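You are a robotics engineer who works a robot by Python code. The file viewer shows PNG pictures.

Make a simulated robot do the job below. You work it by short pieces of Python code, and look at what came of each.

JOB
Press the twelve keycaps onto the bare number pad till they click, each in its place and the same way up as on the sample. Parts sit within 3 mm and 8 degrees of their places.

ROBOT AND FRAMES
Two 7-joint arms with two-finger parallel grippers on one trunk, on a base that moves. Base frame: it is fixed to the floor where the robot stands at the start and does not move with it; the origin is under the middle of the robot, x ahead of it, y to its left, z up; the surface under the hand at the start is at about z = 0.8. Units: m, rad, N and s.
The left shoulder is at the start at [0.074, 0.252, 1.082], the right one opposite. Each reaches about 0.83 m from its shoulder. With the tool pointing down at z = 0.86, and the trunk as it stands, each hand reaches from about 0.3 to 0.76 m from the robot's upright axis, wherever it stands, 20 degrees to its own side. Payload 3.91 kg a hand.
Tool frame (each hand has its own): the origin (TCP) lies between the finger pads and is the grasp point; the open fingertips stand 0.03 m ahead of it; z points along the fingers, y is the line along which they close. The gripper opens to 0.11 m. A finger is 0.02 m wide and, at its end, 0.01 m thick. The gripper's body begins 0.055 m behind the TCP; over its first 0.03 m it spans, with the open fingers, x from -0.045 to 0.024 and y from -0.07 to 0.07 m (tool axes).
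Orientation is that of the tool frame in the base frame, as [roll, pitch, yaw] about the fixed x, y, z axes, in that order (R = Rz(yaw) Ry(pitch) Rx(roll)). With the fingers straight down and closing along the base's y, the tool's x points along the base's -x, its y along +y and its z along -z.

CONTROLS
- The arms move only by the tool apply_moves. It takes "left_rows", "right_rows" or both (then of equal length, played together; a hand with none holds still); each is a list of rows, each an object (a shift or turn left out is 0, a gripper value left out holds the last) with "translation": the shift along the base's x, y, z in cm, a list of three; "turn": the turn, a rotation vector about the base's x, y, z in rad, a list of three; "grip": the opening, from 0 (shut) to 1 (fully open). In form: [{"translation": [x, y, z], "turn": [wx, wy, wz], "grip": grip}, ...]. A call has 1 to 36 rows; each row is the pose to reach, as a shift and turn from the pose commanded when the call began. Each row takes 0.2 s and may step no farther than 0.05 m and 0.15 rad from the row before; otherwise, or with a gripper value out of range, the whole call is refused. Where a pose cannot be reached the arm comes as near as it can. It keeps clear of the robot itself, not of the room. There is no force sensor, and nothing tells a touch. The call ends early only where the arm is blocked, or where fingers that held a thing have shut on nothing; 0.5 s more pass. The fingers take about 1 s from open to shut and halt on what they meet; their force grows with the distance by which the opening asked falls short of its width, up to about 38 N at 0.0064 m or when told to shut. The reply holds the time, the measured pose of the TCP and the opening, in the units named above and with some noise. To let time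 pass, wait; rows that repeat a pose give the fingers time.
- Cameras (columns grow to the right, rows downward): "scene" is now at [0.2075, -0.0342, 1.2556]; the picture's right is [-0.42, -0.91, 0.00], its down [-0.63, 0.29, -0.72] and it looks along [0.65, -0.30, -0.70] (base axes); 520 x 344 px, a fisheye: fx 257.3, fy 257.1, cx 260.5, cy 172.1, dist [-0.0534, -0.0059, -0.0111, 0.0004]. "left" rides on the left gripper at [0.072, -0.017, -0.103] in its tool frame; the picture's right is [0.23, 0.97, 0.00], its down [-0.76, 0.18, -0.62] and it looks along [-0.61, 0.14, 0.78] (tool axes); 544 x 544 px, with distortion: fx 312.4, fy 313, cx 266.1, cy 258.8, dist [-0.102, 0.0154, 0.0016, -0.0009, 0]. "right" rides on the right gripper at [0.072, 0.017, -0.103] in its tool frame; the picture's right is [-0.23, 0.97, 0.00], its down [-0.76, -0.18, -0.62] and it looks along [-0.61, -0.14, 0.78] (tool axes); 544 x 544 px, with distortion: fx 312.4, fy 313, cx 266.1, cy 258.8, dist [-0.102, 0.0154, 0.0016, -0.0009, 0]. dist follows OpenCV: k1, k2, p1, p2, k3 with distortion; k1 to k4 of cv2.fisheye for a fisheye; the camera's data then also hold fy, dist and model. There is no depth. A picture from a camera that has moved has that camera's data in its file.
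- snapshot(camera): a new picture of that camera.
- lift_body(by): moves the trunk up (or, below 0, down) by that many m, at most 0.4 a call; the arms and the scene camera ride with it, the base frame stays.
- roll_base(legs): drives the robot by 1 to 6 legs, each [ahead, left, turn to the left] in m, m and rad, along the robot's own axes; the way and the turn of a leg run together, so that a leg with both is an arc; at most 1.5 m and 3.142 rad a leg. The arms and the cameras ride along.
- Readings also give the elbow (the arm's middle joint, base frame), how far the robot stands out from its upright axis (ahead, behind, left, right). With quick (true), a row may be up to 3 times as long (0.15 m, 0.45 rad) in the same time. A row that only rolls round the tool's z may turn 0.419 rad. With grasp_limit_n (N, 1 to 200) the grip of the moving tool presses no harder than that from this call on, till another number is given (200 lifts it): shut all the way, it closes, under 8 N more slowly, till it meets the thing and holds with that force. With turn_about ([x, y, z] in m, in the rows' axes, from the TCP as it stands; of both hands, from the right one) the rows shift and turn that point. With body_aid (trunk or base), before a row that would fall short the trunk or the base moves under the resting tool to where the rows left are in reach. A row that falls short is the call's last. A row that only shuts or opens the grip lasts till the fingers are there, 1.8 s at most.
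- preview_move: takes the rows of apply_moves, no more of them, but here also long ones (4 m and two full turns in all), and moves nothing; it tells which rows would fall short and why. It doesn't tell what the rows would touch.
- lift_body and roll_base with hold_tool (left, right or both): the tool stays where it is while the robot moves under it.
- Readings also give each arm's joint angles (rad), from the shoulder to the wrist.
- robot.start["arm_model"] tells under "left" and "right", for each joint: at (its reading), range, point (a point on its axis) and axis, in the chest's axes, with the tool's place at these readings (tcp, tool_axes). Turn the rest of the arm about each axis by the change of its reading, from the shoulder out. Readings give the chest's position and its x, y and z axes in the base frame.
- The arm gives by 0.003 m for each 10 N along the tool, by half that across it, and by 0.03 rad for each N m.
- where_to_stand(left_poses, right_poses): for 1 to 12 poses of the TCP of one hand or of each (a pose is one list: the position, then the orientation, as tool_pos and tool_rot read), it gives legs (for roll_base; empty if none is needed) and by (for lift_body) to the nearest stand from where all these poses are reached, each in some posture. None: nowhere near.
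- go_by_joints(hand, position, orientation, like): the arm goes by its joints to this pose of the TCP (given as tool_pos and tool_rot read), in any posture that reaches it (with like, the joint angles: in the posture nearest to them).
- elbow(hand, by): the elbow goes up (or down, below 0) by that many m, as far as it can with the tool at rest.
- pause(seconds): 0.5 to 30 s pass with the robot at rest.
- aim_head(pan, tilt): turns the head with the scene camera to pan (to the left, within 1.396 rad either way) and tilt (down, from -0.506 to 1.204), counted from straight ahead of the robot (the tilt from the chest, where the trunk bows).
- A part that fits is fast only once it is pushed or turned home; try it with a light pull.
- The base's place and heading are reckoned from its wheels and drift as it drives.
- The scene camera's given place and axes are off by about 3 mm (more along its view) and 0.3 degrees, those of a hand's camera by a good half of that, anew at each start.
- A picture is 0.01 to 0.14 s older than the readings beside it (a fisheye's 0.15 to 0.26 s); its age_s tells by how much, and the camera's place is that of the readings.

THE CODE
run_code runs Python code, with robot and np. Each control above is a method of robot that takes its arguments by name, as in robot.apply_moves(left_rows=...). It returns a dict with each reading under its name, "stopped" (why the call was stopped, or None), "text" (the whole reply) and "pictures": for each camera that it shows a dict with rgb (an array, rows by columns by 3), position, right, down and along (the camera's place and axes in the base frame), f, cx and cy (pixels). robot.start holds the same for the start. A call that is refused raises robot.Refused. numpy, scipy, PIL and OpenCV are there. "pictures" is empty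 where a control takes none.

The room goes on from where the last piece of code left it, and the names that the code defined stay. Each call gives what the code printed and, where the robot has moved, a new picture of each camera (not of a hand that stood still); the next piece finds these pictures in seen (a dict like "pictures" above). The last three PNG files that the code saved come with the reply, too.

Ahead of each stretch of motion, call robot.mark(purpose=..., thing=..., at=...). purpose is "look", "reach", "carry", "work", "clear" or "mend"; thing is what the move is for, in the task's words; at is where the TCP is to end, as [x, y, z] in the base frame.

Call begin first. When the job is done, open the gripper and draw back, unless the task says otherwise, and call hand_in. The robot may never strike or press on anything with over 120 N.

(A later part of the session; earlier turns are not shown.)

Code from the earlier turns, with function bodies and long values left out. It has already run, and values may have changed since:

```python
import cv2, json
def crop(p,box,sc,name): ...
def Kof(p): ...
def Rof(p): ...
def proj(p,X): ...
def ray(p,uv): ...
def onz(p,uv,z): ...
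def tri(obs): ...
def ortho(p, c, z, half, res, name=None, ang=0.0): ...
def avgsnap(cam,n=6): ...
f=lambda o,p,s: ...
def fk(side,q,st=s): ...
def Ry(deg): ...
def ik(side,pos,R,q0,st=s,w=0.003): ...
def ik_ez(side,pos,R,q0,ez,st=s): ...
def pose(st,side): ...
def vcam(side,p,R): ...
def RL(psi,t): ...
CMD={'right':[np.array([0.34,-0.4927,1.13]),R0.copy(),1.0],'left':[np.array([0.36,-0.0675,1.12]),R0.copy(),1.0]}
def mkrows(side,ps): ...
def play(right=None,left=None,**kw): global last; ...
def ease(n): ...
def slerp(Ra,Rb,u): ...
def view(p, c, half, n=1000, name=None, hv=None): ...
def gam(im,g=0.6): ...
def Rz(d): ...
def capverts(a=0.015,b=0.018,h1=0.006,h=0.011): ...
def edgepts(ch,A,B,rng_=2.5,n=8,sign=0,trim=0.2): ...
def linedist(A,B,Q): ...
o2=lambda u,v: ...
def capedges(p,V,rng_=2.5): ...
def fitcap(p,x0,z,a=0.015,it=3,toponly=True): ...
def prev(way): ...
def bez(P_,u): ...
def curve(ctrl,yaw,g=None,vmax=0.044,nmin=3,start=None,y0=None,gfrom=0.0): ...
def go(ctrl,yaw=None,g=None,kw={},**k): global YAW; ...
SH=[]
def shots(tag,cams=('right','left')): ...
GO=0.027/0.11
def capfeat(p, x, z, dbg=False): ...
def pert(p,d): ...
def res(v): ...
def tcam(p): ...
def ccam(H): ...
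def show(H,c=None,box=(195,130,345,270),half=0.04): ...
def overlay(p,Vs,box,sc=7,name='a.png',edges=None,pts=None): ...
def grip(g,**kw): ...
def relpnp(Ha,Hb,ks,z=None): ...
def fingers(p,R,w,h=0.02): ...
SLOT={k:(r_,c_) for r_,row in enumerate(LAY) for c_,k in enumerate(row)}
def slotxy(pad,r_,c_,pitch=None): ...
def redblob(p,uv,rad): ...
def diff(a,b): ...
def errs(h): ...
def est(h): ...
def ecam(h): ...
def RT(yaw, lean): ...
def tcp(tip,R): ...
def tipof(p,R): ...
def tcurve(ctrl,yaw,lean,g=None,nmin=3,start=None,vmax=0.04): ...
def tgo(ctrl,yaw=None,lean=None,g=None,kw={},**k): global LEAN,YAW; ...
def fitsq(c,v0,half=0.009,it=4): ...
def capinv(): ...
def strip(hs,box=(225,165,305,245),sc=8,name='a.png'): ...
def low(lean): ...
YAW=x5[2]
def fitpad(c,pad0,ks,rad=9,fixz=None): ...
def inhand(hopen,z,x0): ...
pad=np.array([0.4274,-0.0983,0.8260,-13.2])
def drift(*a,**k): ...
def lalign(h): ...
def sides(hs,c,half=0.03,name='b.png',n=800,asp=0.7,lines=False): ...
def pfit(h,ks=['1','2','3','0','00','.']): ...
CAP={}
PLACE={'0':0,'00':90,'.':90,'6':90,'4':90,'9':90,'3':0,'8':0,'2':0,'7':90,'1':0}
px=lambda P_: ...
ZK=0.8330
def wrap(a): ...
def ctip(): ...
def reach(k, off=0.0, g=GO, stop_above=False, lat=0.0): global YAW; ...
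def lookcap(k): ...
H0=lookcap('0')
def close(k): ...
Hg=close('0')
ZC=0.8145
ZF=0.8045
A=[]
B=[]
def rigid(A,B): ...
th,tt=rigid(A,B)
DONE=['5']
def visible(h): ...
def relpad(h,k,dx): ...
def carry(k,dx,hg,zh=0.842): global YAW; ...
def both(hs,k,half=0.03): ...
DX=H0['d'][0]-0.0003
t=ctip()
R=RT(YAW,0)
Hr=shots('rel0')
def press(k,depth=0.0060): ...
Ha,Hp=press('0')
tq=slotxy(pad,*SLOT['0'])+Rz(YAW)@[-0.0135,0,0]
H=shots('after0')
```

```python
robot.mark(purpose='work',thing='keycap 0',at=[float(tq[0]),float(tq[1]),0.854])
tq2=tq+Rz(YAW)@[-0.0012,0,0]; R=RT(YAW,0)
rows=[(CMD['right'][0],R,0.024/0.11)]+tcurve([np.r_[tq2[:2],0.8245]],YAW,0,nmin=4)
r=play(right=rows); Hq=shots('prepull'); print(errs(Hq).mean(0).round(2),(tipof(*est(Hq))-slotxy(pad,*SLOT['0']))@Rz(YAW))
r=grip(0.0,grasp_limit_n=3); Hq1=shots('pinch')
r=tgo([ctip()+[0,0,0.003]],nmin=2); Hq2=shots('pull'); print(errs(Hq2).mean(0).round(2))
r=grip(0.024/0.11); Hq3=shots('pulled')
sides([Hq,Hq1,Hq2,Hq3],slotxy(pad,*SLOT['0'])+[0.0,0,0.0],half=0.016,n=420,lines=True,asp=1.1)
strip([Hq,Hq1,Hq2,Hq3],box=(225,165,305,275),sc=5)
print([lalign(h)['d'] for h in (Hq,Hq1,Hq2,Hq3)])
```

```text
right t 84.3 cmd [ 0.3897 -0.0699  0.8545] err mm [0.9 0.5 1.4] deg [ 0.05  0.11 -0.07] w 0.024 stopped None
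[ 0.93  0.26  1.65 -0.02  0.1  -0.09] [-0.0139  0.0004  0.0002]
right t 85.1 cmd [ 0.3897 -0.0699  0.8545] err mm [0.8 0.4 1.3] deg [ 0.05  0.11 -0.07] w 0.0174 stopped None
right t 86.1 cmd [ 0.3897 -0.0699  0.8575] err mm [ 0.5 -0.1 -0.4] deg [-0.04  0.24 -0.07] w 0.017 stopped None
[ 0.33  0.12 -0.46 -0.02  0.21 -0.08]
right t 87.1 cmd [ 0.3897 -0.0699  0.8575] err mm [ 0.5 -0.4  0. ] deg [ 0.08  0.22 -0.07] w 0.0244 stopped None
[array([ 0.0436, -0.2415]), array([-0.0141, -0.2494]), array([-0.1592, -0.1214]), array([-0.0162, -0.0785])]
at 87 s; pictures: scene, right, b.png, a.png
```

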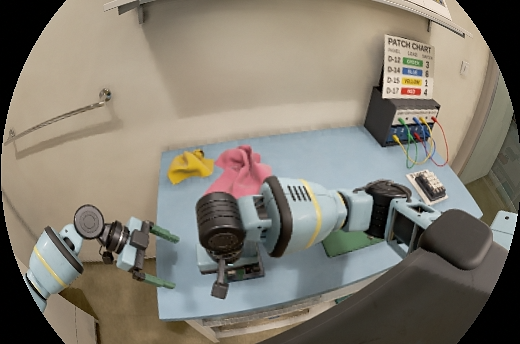

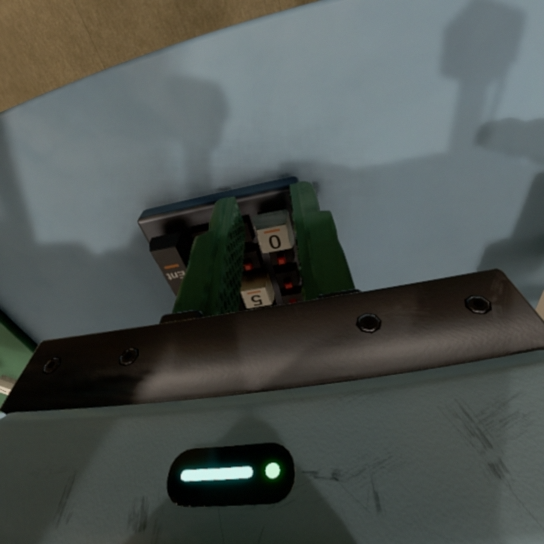

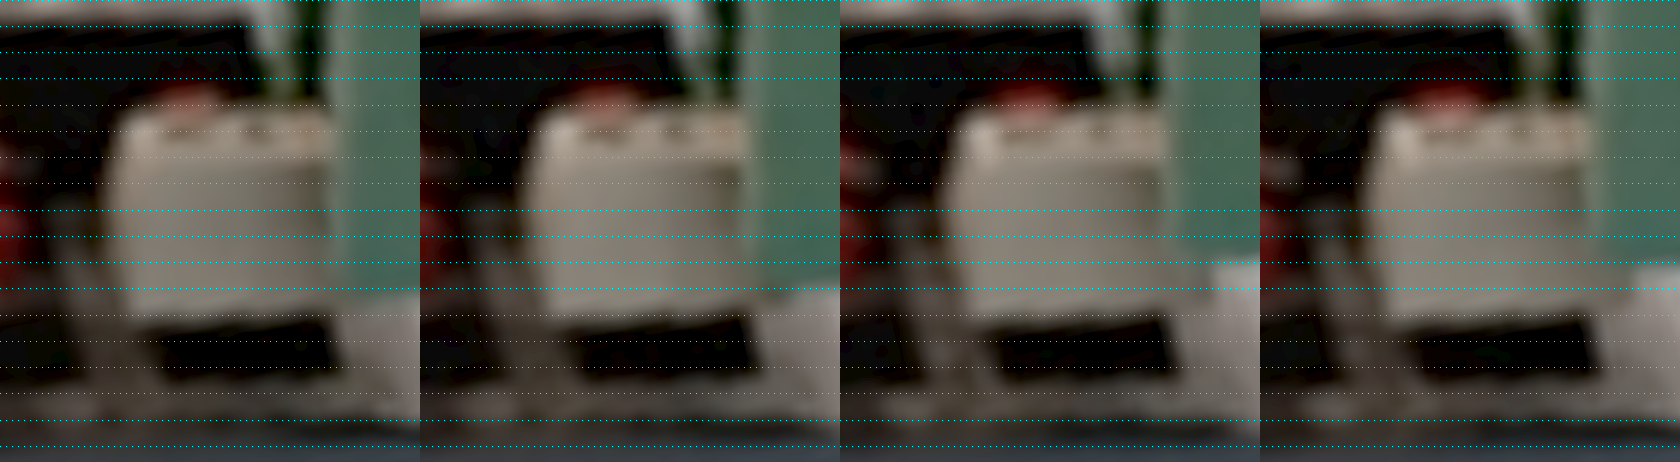

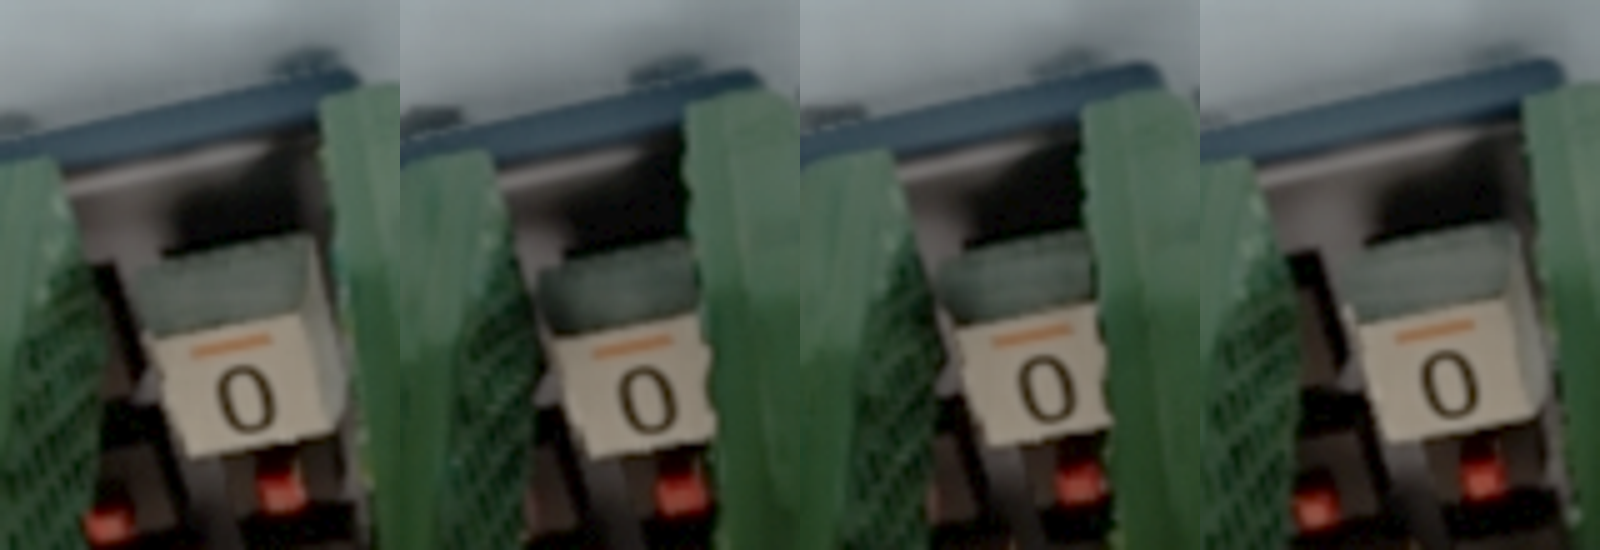

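```python
def reach(k,off=-0.0022,g=GO,stop_above=False,lat=0.0):
    global YAW
    x=CAP[k]; yaw=wrap(x[2]+PLACE[k]); tg=np.r_[x[:2],ZF]+Rz(yaw)@[off,lat,0]; t=ctip(); R=RT(YAW,0)
    robot.mark(purpose='reach',thing='keycap '+k,at=[float(v) for v in tg+[0,0,0.03]])
    th=np.r_[tg[:2],0.826]; t1=np.r_[t[:2],0.841]
    rows=[(tcp((t+t1)/2,R),R,None),(tcp(t1,R),R,None)]+tcurve([np.r_[t[:2],0.868],np.r_[tg[:2],0.86],th],yaw,0,g,nmin=10,vmax=0.047,start=(t1,YAW,0))
    if not stop_above: rows+=tcurve([tg],yaw,0,g,nmin=4,start=(th,yaw,0))
    r=play(right=rows); YAW=yaw
    return lookcap(k)
def close(k,n=2.5):
    r=grip(0.0,grasp_limit_n=n); h=shots('grip'+k); return h
H0=reach('1')
if abs(H0['d'][1])<0.003 and abs(H0['d'][0]-0.002)<0.0025:
    Hg=close('1'); strip([H0,Hg],sc=8); print(errs(Hg).mean(0).round(2))
```

```text
right t 93.4 cmd [ 0.4282 -0.3913  0.8345] err mm [-0.2 -0.  -1.6] deg [ 0.15 -0.22 -0.32] w 0.0275 stopped None
err [-0.83  0.31 -0.76  0.2  -0.19 -0.3 ] cap [  0.427   -0.3902 111.2781   0.0149] 0.46 vs map [-0.5 -0.9] cap-tip (ahead,left,floor) mm [0.8 0.2 0.8] q [1.393, 1.197, -1.393, 1.847, 1.285, -1.299, -1.276]
right t 95.0 cmd [ 0.4282 -0.3913  0.8345] err mm [-0.3  0.1 -1.1] deg [ 0.17 -0.28  0.13] w 0.0175 stopped None
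[-0.93  0.63 -0.34  0.15 -0.24  0.18]
at 95 s; pictures: scene, right, c.png, a.png
```

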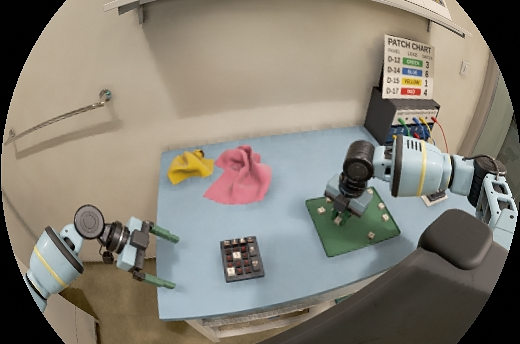

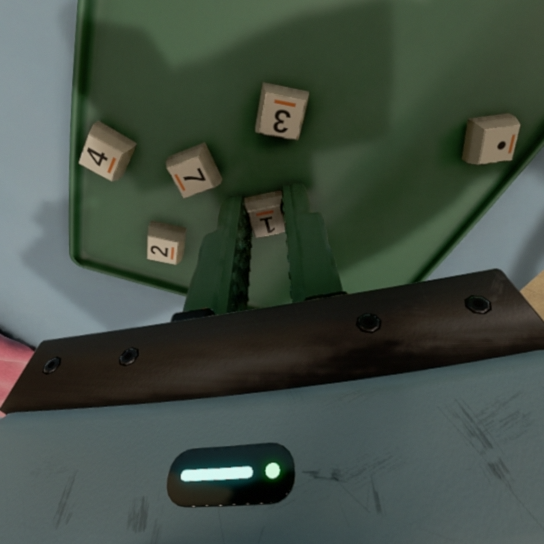

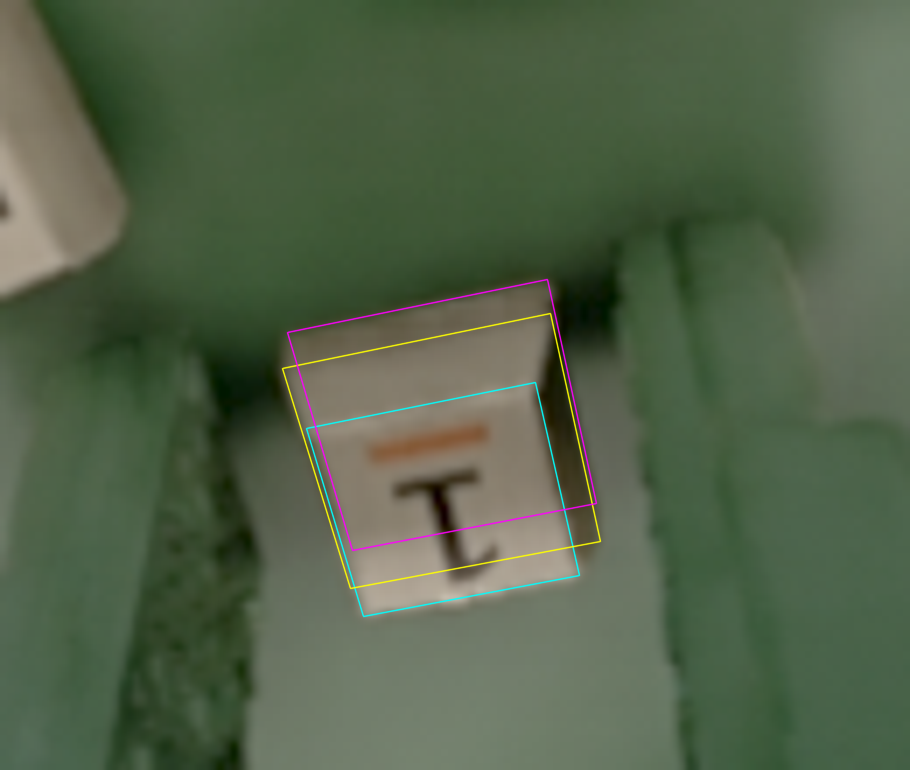

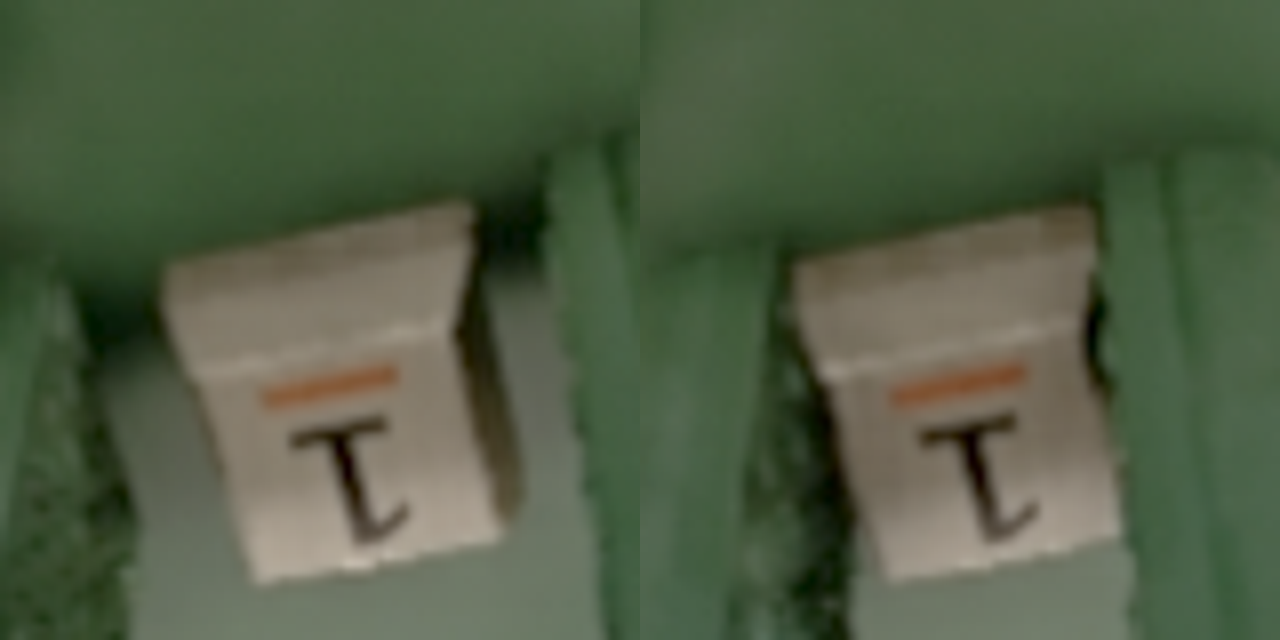

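```python
def barpos(h):
    rgb=h['right']['rgb'].astype(float); w=np.clip((rgb[...,0]-rgb[...,2])/(rgb[...,0]+rgb[...,2]+10)-0.28,0,None)*(rgb[...,0]>1.45*rgb[...,1])
    m=np.zeros_like(w); m[196:242,250:286]=1; w*=m; yy,xx=np.mgrid[:544,:544]
    return np.array([(w*xx).sum(),(w*yy).sum()])/max(w.sum(),1e-9)
def drift(ha,hb,box=(255,206,281,236)):
    g=[]
    for h in (ha,hb):
        a=np.log(h['right']['rgb'][...,2].astype(np.float32)+10); g.append(cv2.GaussianBlur(a,(0,0),0.7)-cv2.GaussianBlur(a,(0,0),2.5))
    T=g[0][box[1]:box[3],box[0]:box[2]].copy(); m=cv2.matchTemplate(g[1][box[1]-12:box[3]+12,box[0]-8:box[2]+8],T,cv2.TM_CCOEFF_NORMED)
    _,cc,_,loc=cv2.minMaxLoc(m); Wm=np.array([[1,0,box[0]+loc[0]-8],[0,1,box[1]+loc[1]-12]],np.float32)
    try: cc,Wm=cv2.findTransformECC(T,g[1],Wm,cv2.MOTION_TRANSLATION,(3,100,1e-6),None,1)
    except cv2.error: pass
    return round(cc,2),(Wm[:,2]-box[:2]).round(2)
DX=H0['d'][0]+0.0003
def halfway(k,hg,frac=0.65):
    global YAW
    yaw=pad[3]+PLACE[k]; t=ctip(); tg=slotxy(pad,*SLOT[k]); R=RT(YAW,0)
    robot.mark(purpose='carry',thing='keycap '+k,at=[float(tg[0]),float(tg[1]),0.86])
    t1=t+[0,0,0.013]; ym=YAW+(yaw-YAW)*frac
    rows=[(tcp(t+[0,0,0.005],R),R,None),(tcp(t1,R),R,None)]+tcurve([np.r_[t[:2],0.835],[0.42,-0.26,0.828]],ym,0,nmin=5,start=(t1,YAW,0),vmax=0.047)
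    r=play(right=rows); YAW=ym
    h=shots('mid'+k); h['drift']=drift(hg,h); print(' drift',h['drift']); return h
Hm=halfway('1',Hg); strip([Hg,Hm],sc=8)
```

```text
right t 99.1 cmd [ 0.42  -0.26   0.858] err mm [ 0.1 -0.2 -0.2] deg [-0.32 -0.32  0.02] w 0.0175 stopped None
 drift (0.89, array([ 0.65, -0.7 ]))
at 99 s; pictures: scene, right, a.png
```

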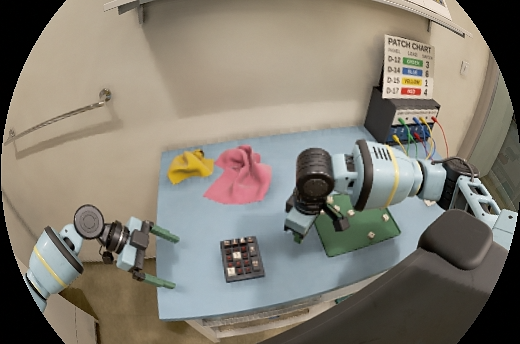

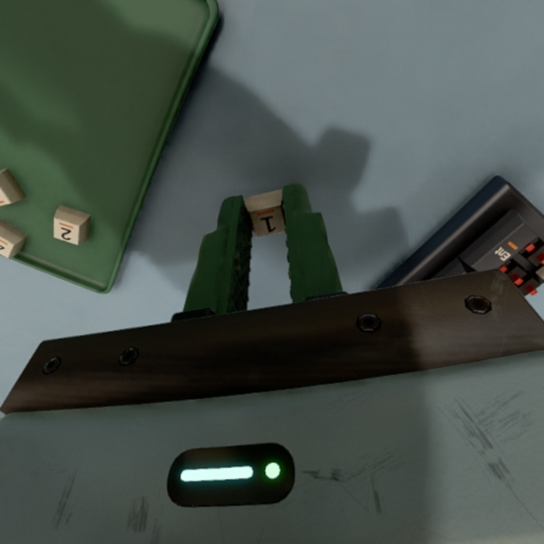

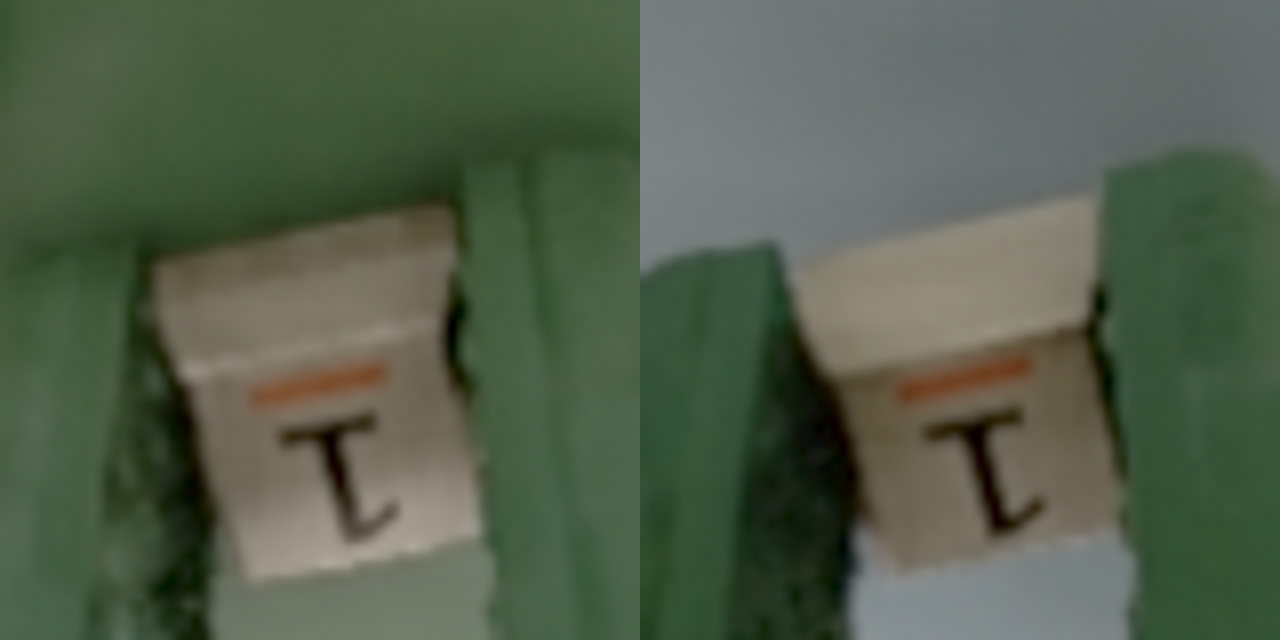

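```python
def over(k,dx,hg,zh=0.8405):
    global YAW
    yaw=pad[3]+PLACE[k]; t=ctip(); tg=slotxy(pad,*SLOT[k])-Rz(yaw)@[dx,0,0]; tg[2]=zh
    r=tgo([np.r_[0.7*t[:2]+0.3*tg[:2],0.858],np.r_[tg[:2],0.855],tg],yaw,nmin=7,vmax=0.047)
    h=shots('over'+k); h['drift']=drift(hg,h); print(' drift',h['drift']); h['dd']=relpad(h,k,dx); return h
def setdown(k,h,dx,z,tol=0.0018):
    t=ctip(); tg=np.r_[t[:2]+h['dd'][:2],z]
    r=tgo([tg],nmin=3); ha=shots('on'+k); d=relpad(ha,k,dx); ha['dd']=d
    if np.abs(d[:2]).max()>tol: print('NOT released'); return ha,None
    r=grip(0.023/0.11); return ha,shots('rel'+k)
H=over('1',DX,Hg)
Ha,Hr=setdown('1',H,DX,0.8298)
both([h for h in (Ha,Hr) if h],'1')
```

```text
right t 101.1 cmd [ 0.4214 -0.0774  0.8705] err mm [ 0.7 -1.  -1.5] deg [-0.13 -0.15 -0.07] w 0.0175 stopped None
 drift (0.93, array([ 0.69, -0.57]))
 pad seen [0.  0.8 0.6 0.2] 0.13 ['00', '.']
 err [ 0.35 -0.71 -1.89 -0.14 -0.09 -0.07] slot-cap mm [-0.4  1.6] by readings [-0.4  0.8] tip z 0.8386
right t 102.0 cmd [ 0.4209 -0.0758  0.8598] err mm [ 1.2 -0.3 -0.4] deg [-0.25 -0.18 -0.07] w 0.0176 stopped None
 pad seen [ 0.3  0.1 -0.   0.5] 0.07 ['00', '.']
 err [ 0.91 -0.4   0.39 -0.25 -0.15  0.04] slot-cap mm [-0.4 -1.1] by readings [-0.5 -1.1] tip z 0.8302
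right t 102.7 cmd [ 0.4209 -0.0758  0.8598] err mm [ 1.   0.6 -0.6] deg [-0.25 -0.18  0.04] w 0.0227 stopped None
at 103 s; pictures: scene, right, a.png, b.png
```

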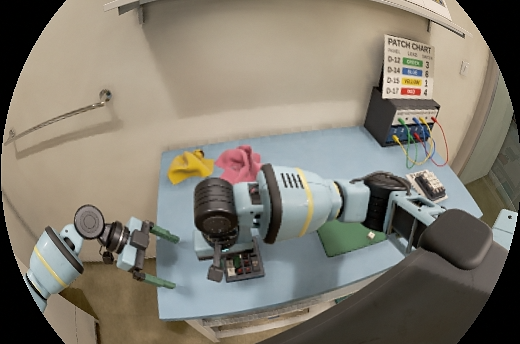

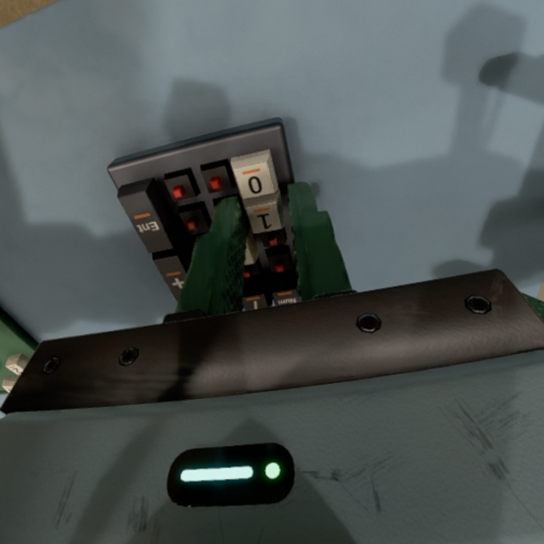

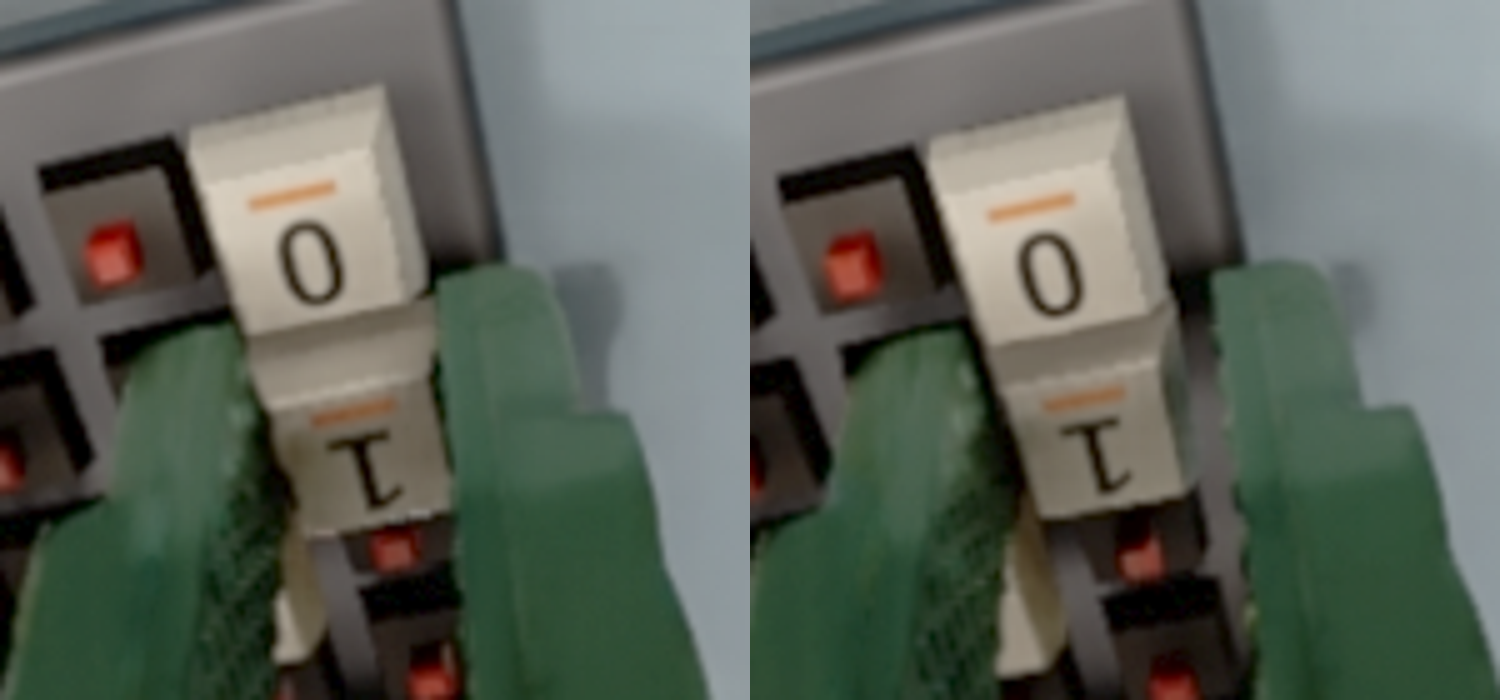

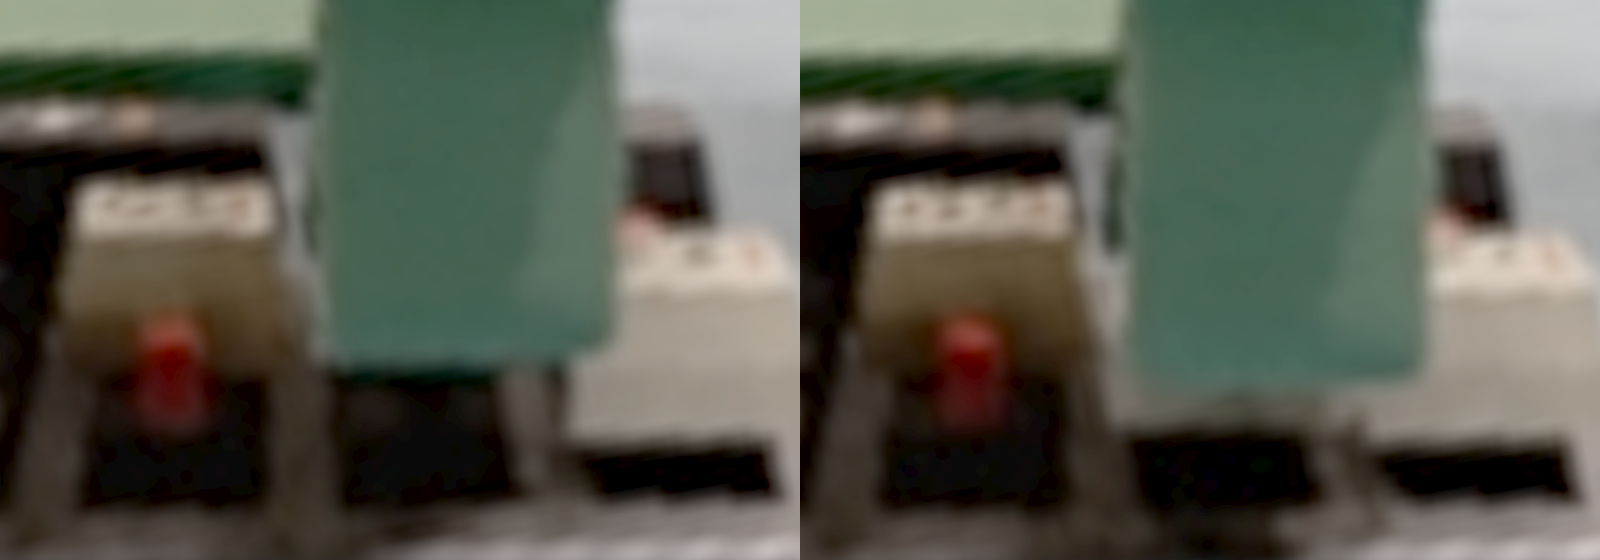

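```python
def after(k,ha,hp,h):
    sides([ha,hp,h],slotxy(pad,*SLOT[k])+[0.0,0,0.003],half=0.022,n=560,lines=True,asp=0.7)
Ha,Hp=press('1',0.0068)
H0=reach('00',off=-0.0025)
after('1',Ha,Hp,H0)
if abs(H0['d'][1])<0.003 and abs(H0['d'][0]-0.002)<0.0025:
    Hg=close('00'); strip([H0,Hg],sc=8); print(errs(Hg).mean(0).round(2))
```

```text
right t 104.2 cmd [ 0.4223 -0.078   0.87  ] err mm [ 2.6 -0.7  0. ] deg [-0.23 -0.06 -0.07] w 0.0003 stopped None
right t 105.2 cmd [ 0.4223 -0.078   0.8562] err mm [ 1.5 -0.2  7. ] deg [-0.04 -0.34  0.16] w 0.0003 stopped None
 press err [ 1.61  0.27  7.02 -0.04 -0.38  0.2 ] tip [ 0.4241 -0.0777  0.8332]
right t 110.6 cmd [ 0.4527 -0.4964  0.8345] err mm [ 0.4 -0.3 -0.8] deg [-0.    0.07 -0.1 ] w 0.0267 stopped None
err [ 0.55 -0.39 -0.08  0.03 -0.06 -0.07] cap [   0.4551   -0.4964 -121.4668    0.0148] 0.37 vs map [0.2 1.3] cap-tip (ahead,left,floor) mm [1.3 1.3 0.1] q [1.187, 1.22, -1.079, 1.55, 1.332, -1.337, 0.805]
right t 111.6 cmd [ 0.4527 -0.4964  0.8345] err mm [ 0.3 -0.3 -0.5] deg [-0.06 -0.03 -0.1 ] w 0.0178 stopped None
[ 0.27 -0.56  0.23 -0.02 -0.07 -0.08]
at 112 s; pictures: scene, right, c.png, b.png, a.png
```

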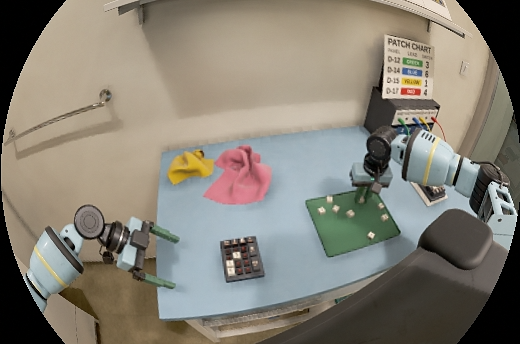

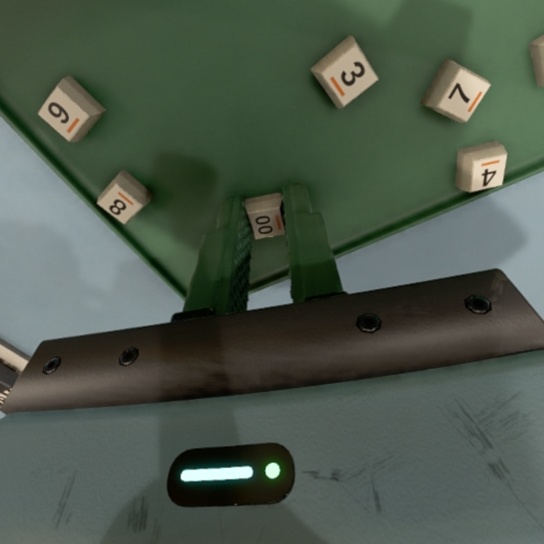

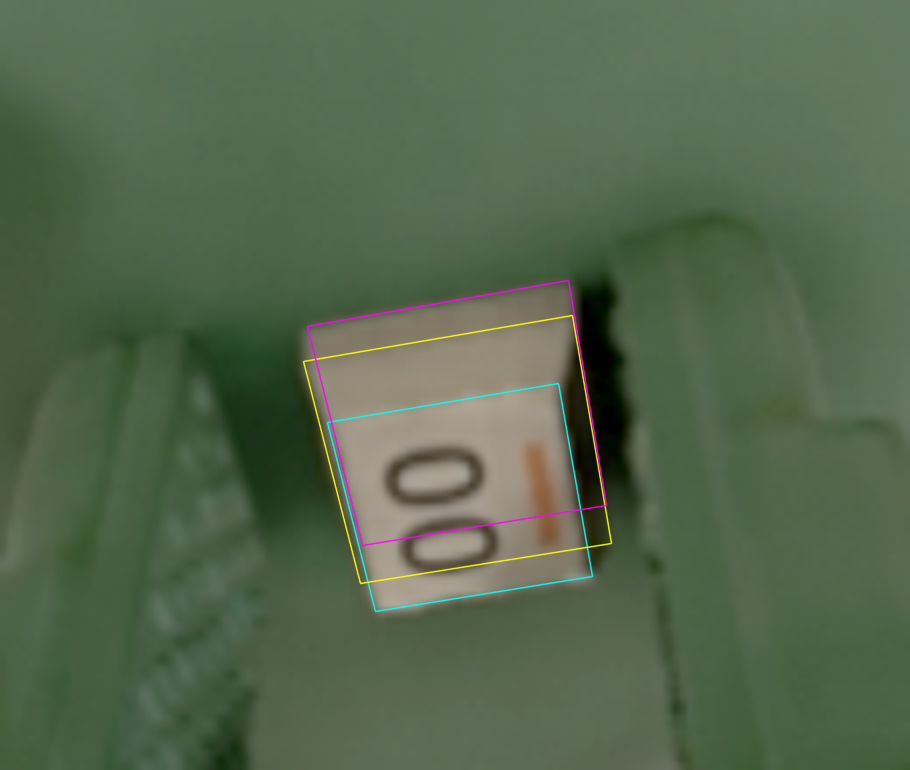

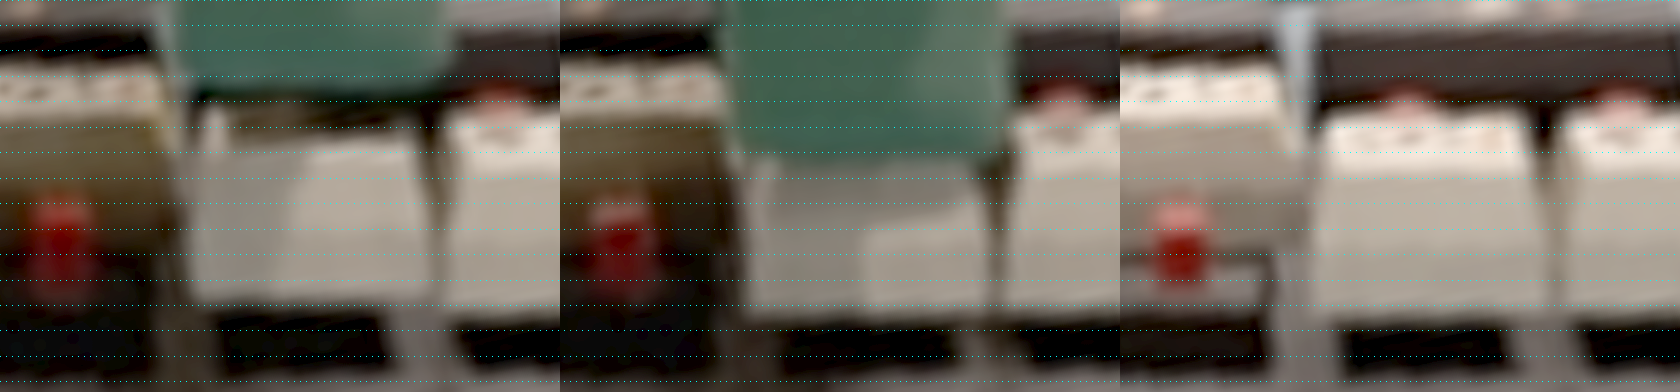

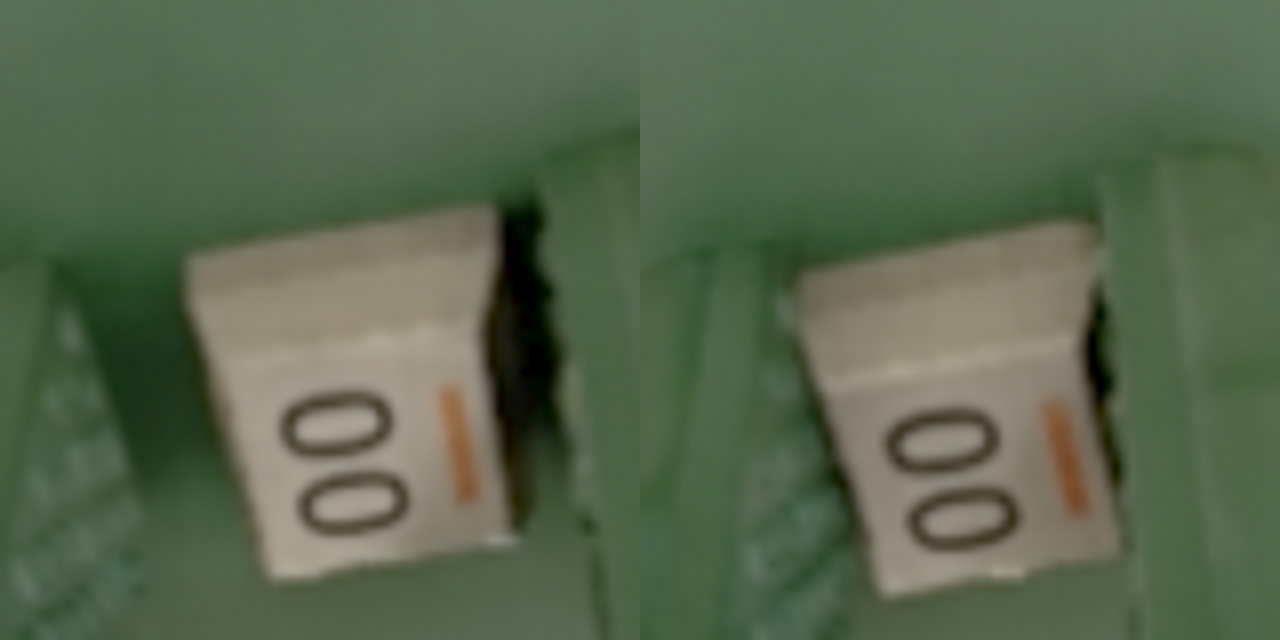

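```python
def dxof(h,guess):
    c=tcam(h['right']); rgb=c['rgb'].astype(float); ch=rgb[...,0]-rgb[...,1]; out=[]
    for xe,z,hw in ((0.009,0.0305,0.008),(-0.0075,0.0195,0.006)):
        A,B=proj(c,[[xe-guess,-hw,z],[xe-guess,hw,z]]); Q=edgepts(cv2.GaussianBlur(ch,(0,0),0.7),A,B,4,7)
        out.append(xe-np.median(onz(c,Q[:,:2],z)[:,0]))
    print(' dx',np.round(np.array(out)*1000,1)); return float(np.mean(out))
for tg_,g_ in (('grip0',-0.0004),('grip1',0.001)): dxof([h for h in SH if h['tag']==tg_][0],g_)
DX=dxof(Hg,H0['d'][0])
def carry(k,dx,hg,zh=0.8415):
    global YAW
    yaw=pad[3]+PLACE[k]; t=ctip(); tg=slotxy(pad,*SLOT[k])-Rz(yaw)@[dx,0,0]-[0.0005,0,0]; tg[2]=zh; R=RT(YAW,0)
    robot.mark(purpose='carry',thing='keycap '+k,at=[float(tg[0]),float(tg[1]),0.862])
    t1=t+[0,0,0.014]
    rows=[(tcp(t+[0,0,0.005],R),R,None),(tcp(t1,R),R,None)]+tcurve([np.r_[t[:2],0.85],np.r_[tg[:2],0.86],tg],yaw,0,nmin=9,start=(t1,YAW,0),vmax=0.047)
    pv=robot.preview_move(right_rows=mkrows('right',rows))['text']
    assert pv.startswith('every'),pv
    r=play(right=rows); YAW=yaw
    assert not r['stopped']
    h=shots('over'+k); h['drift']=drift(hg,h); print(' drift',h['drift']); h['dd']=relpad(h,k,dx)
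    return h
H=carry('00',DX,Hg); both([H],'00')
```

```text
dx [-0.9 -0.6]
 dx [0.8 1.1]
 dx [1.7 2. ]
right t 116.3 cmd [ 0.3987 -0.0936  0.8715] err mm [0.9 1.8 1.6] deg [-0.   -0.27 -0.05] w 0.0178 stopped None
 drift (0.89, array([-0.13, -0.03]))
 pad seen [ 1.1 -0.4  0.7 -0. ] 0.25 ['7', '8', '9', '6', '3', '.']
 err [ 0.03  1.08  0.57  0.04 -0.31 -0.05] slot-cap mm [ 1.4 -1.5] by readings [ 0.3 -1.1] tip z 0.8421
at 116 s; pictures: scene, right, a.png, b.png
```

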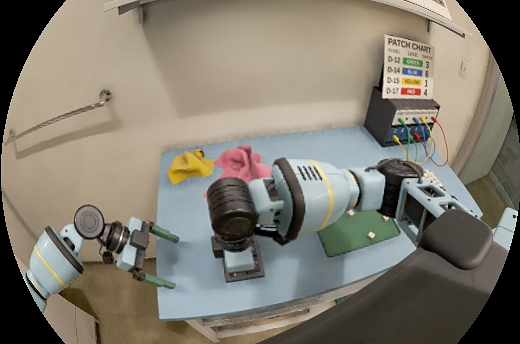

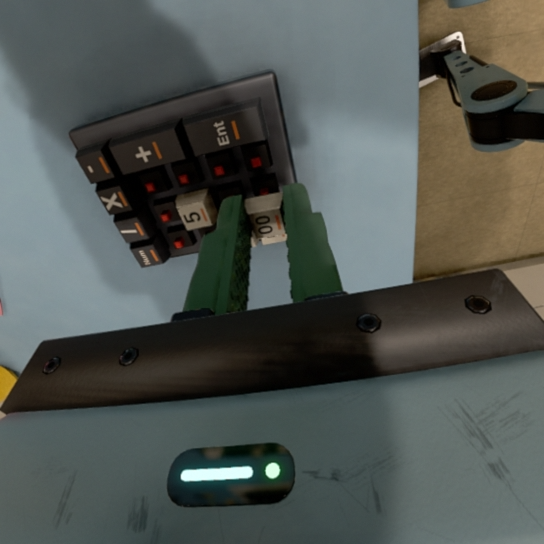

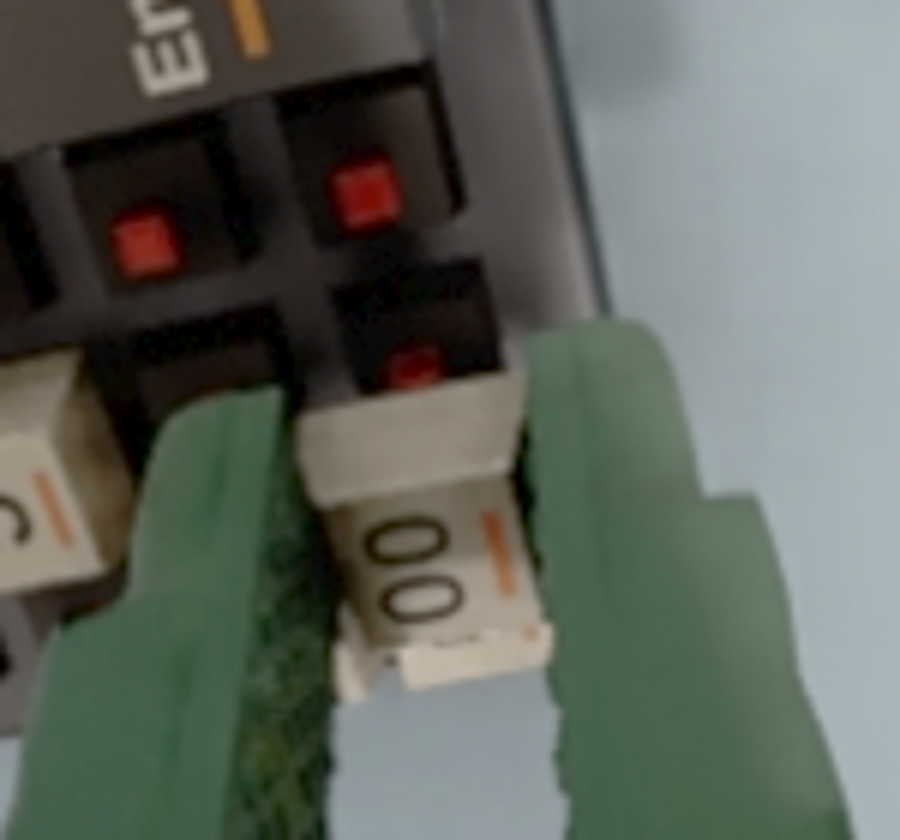

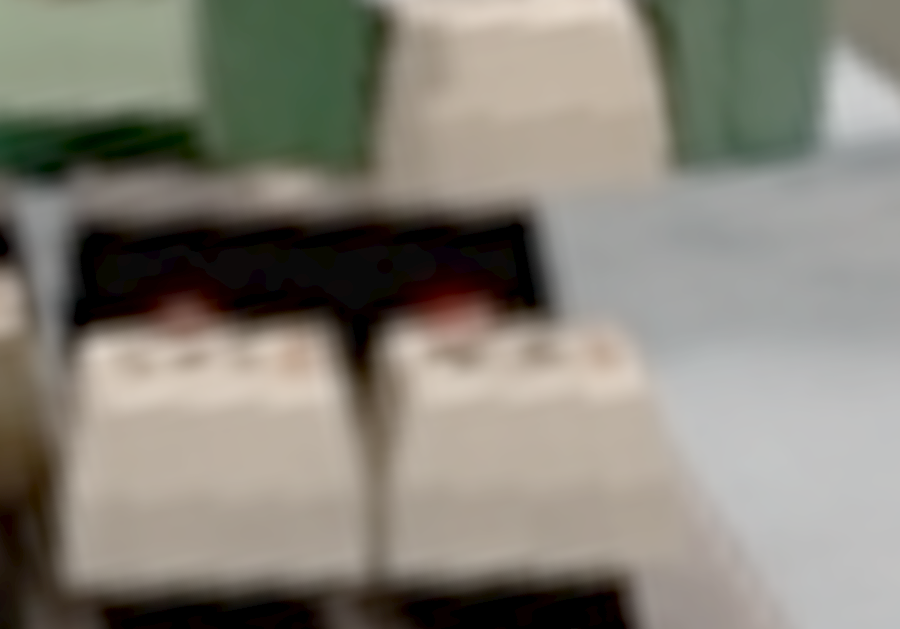

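```python
def setdown(k,h,dx,z,tol=0.0016,gain=0.75):
    t=ctip(); tg=np.r_[t[:2]+gain*h['dd'][:2],z]
    r=tgo([np.r_[tg[:2],(t[2]+z)/2],tg],nmin=3); ha=shots('on'+k); d=relpad(ha,k,dx); ha['dd']=d
    if np.abs(d[:2]).max()>tol: print('NOT released'); return ha,None
    r=grip(0.023/0.11); return ha,shots('rel'+k)
Ha,Hr=setdown('00',H,DX,0.8300)
both([h for h in (Ha,Hr) if h],'00')
```

```text
right t 117.2 cmd [ 0.3998 -0.0948  0.86  ] err mm [-0.4  0.6 -1.6] deg [-0.06 -0.26 -0.16] w 0.0178 stopped None
 pad seen [ 0.9 -0.8 -0.   0.3] 0.26 ['7', '8', '9', '6', '3', '.']
 err [-0.19 -0.35 -1.46 -0.03 -0.3  -0.13] slot-cap mm [0.4 0.5] by readings [-0.5  1.5] tip z 0.8285
right t 117.8 cmd [ 0.3998 -0.0948  0.86  ] err mm [-0.3  0.7 -1.6] deg [-0.06 -0.26 -0.16] w 0.0225 stopped None
at 118 s; pictures: scene, right, a.png, b.png
```

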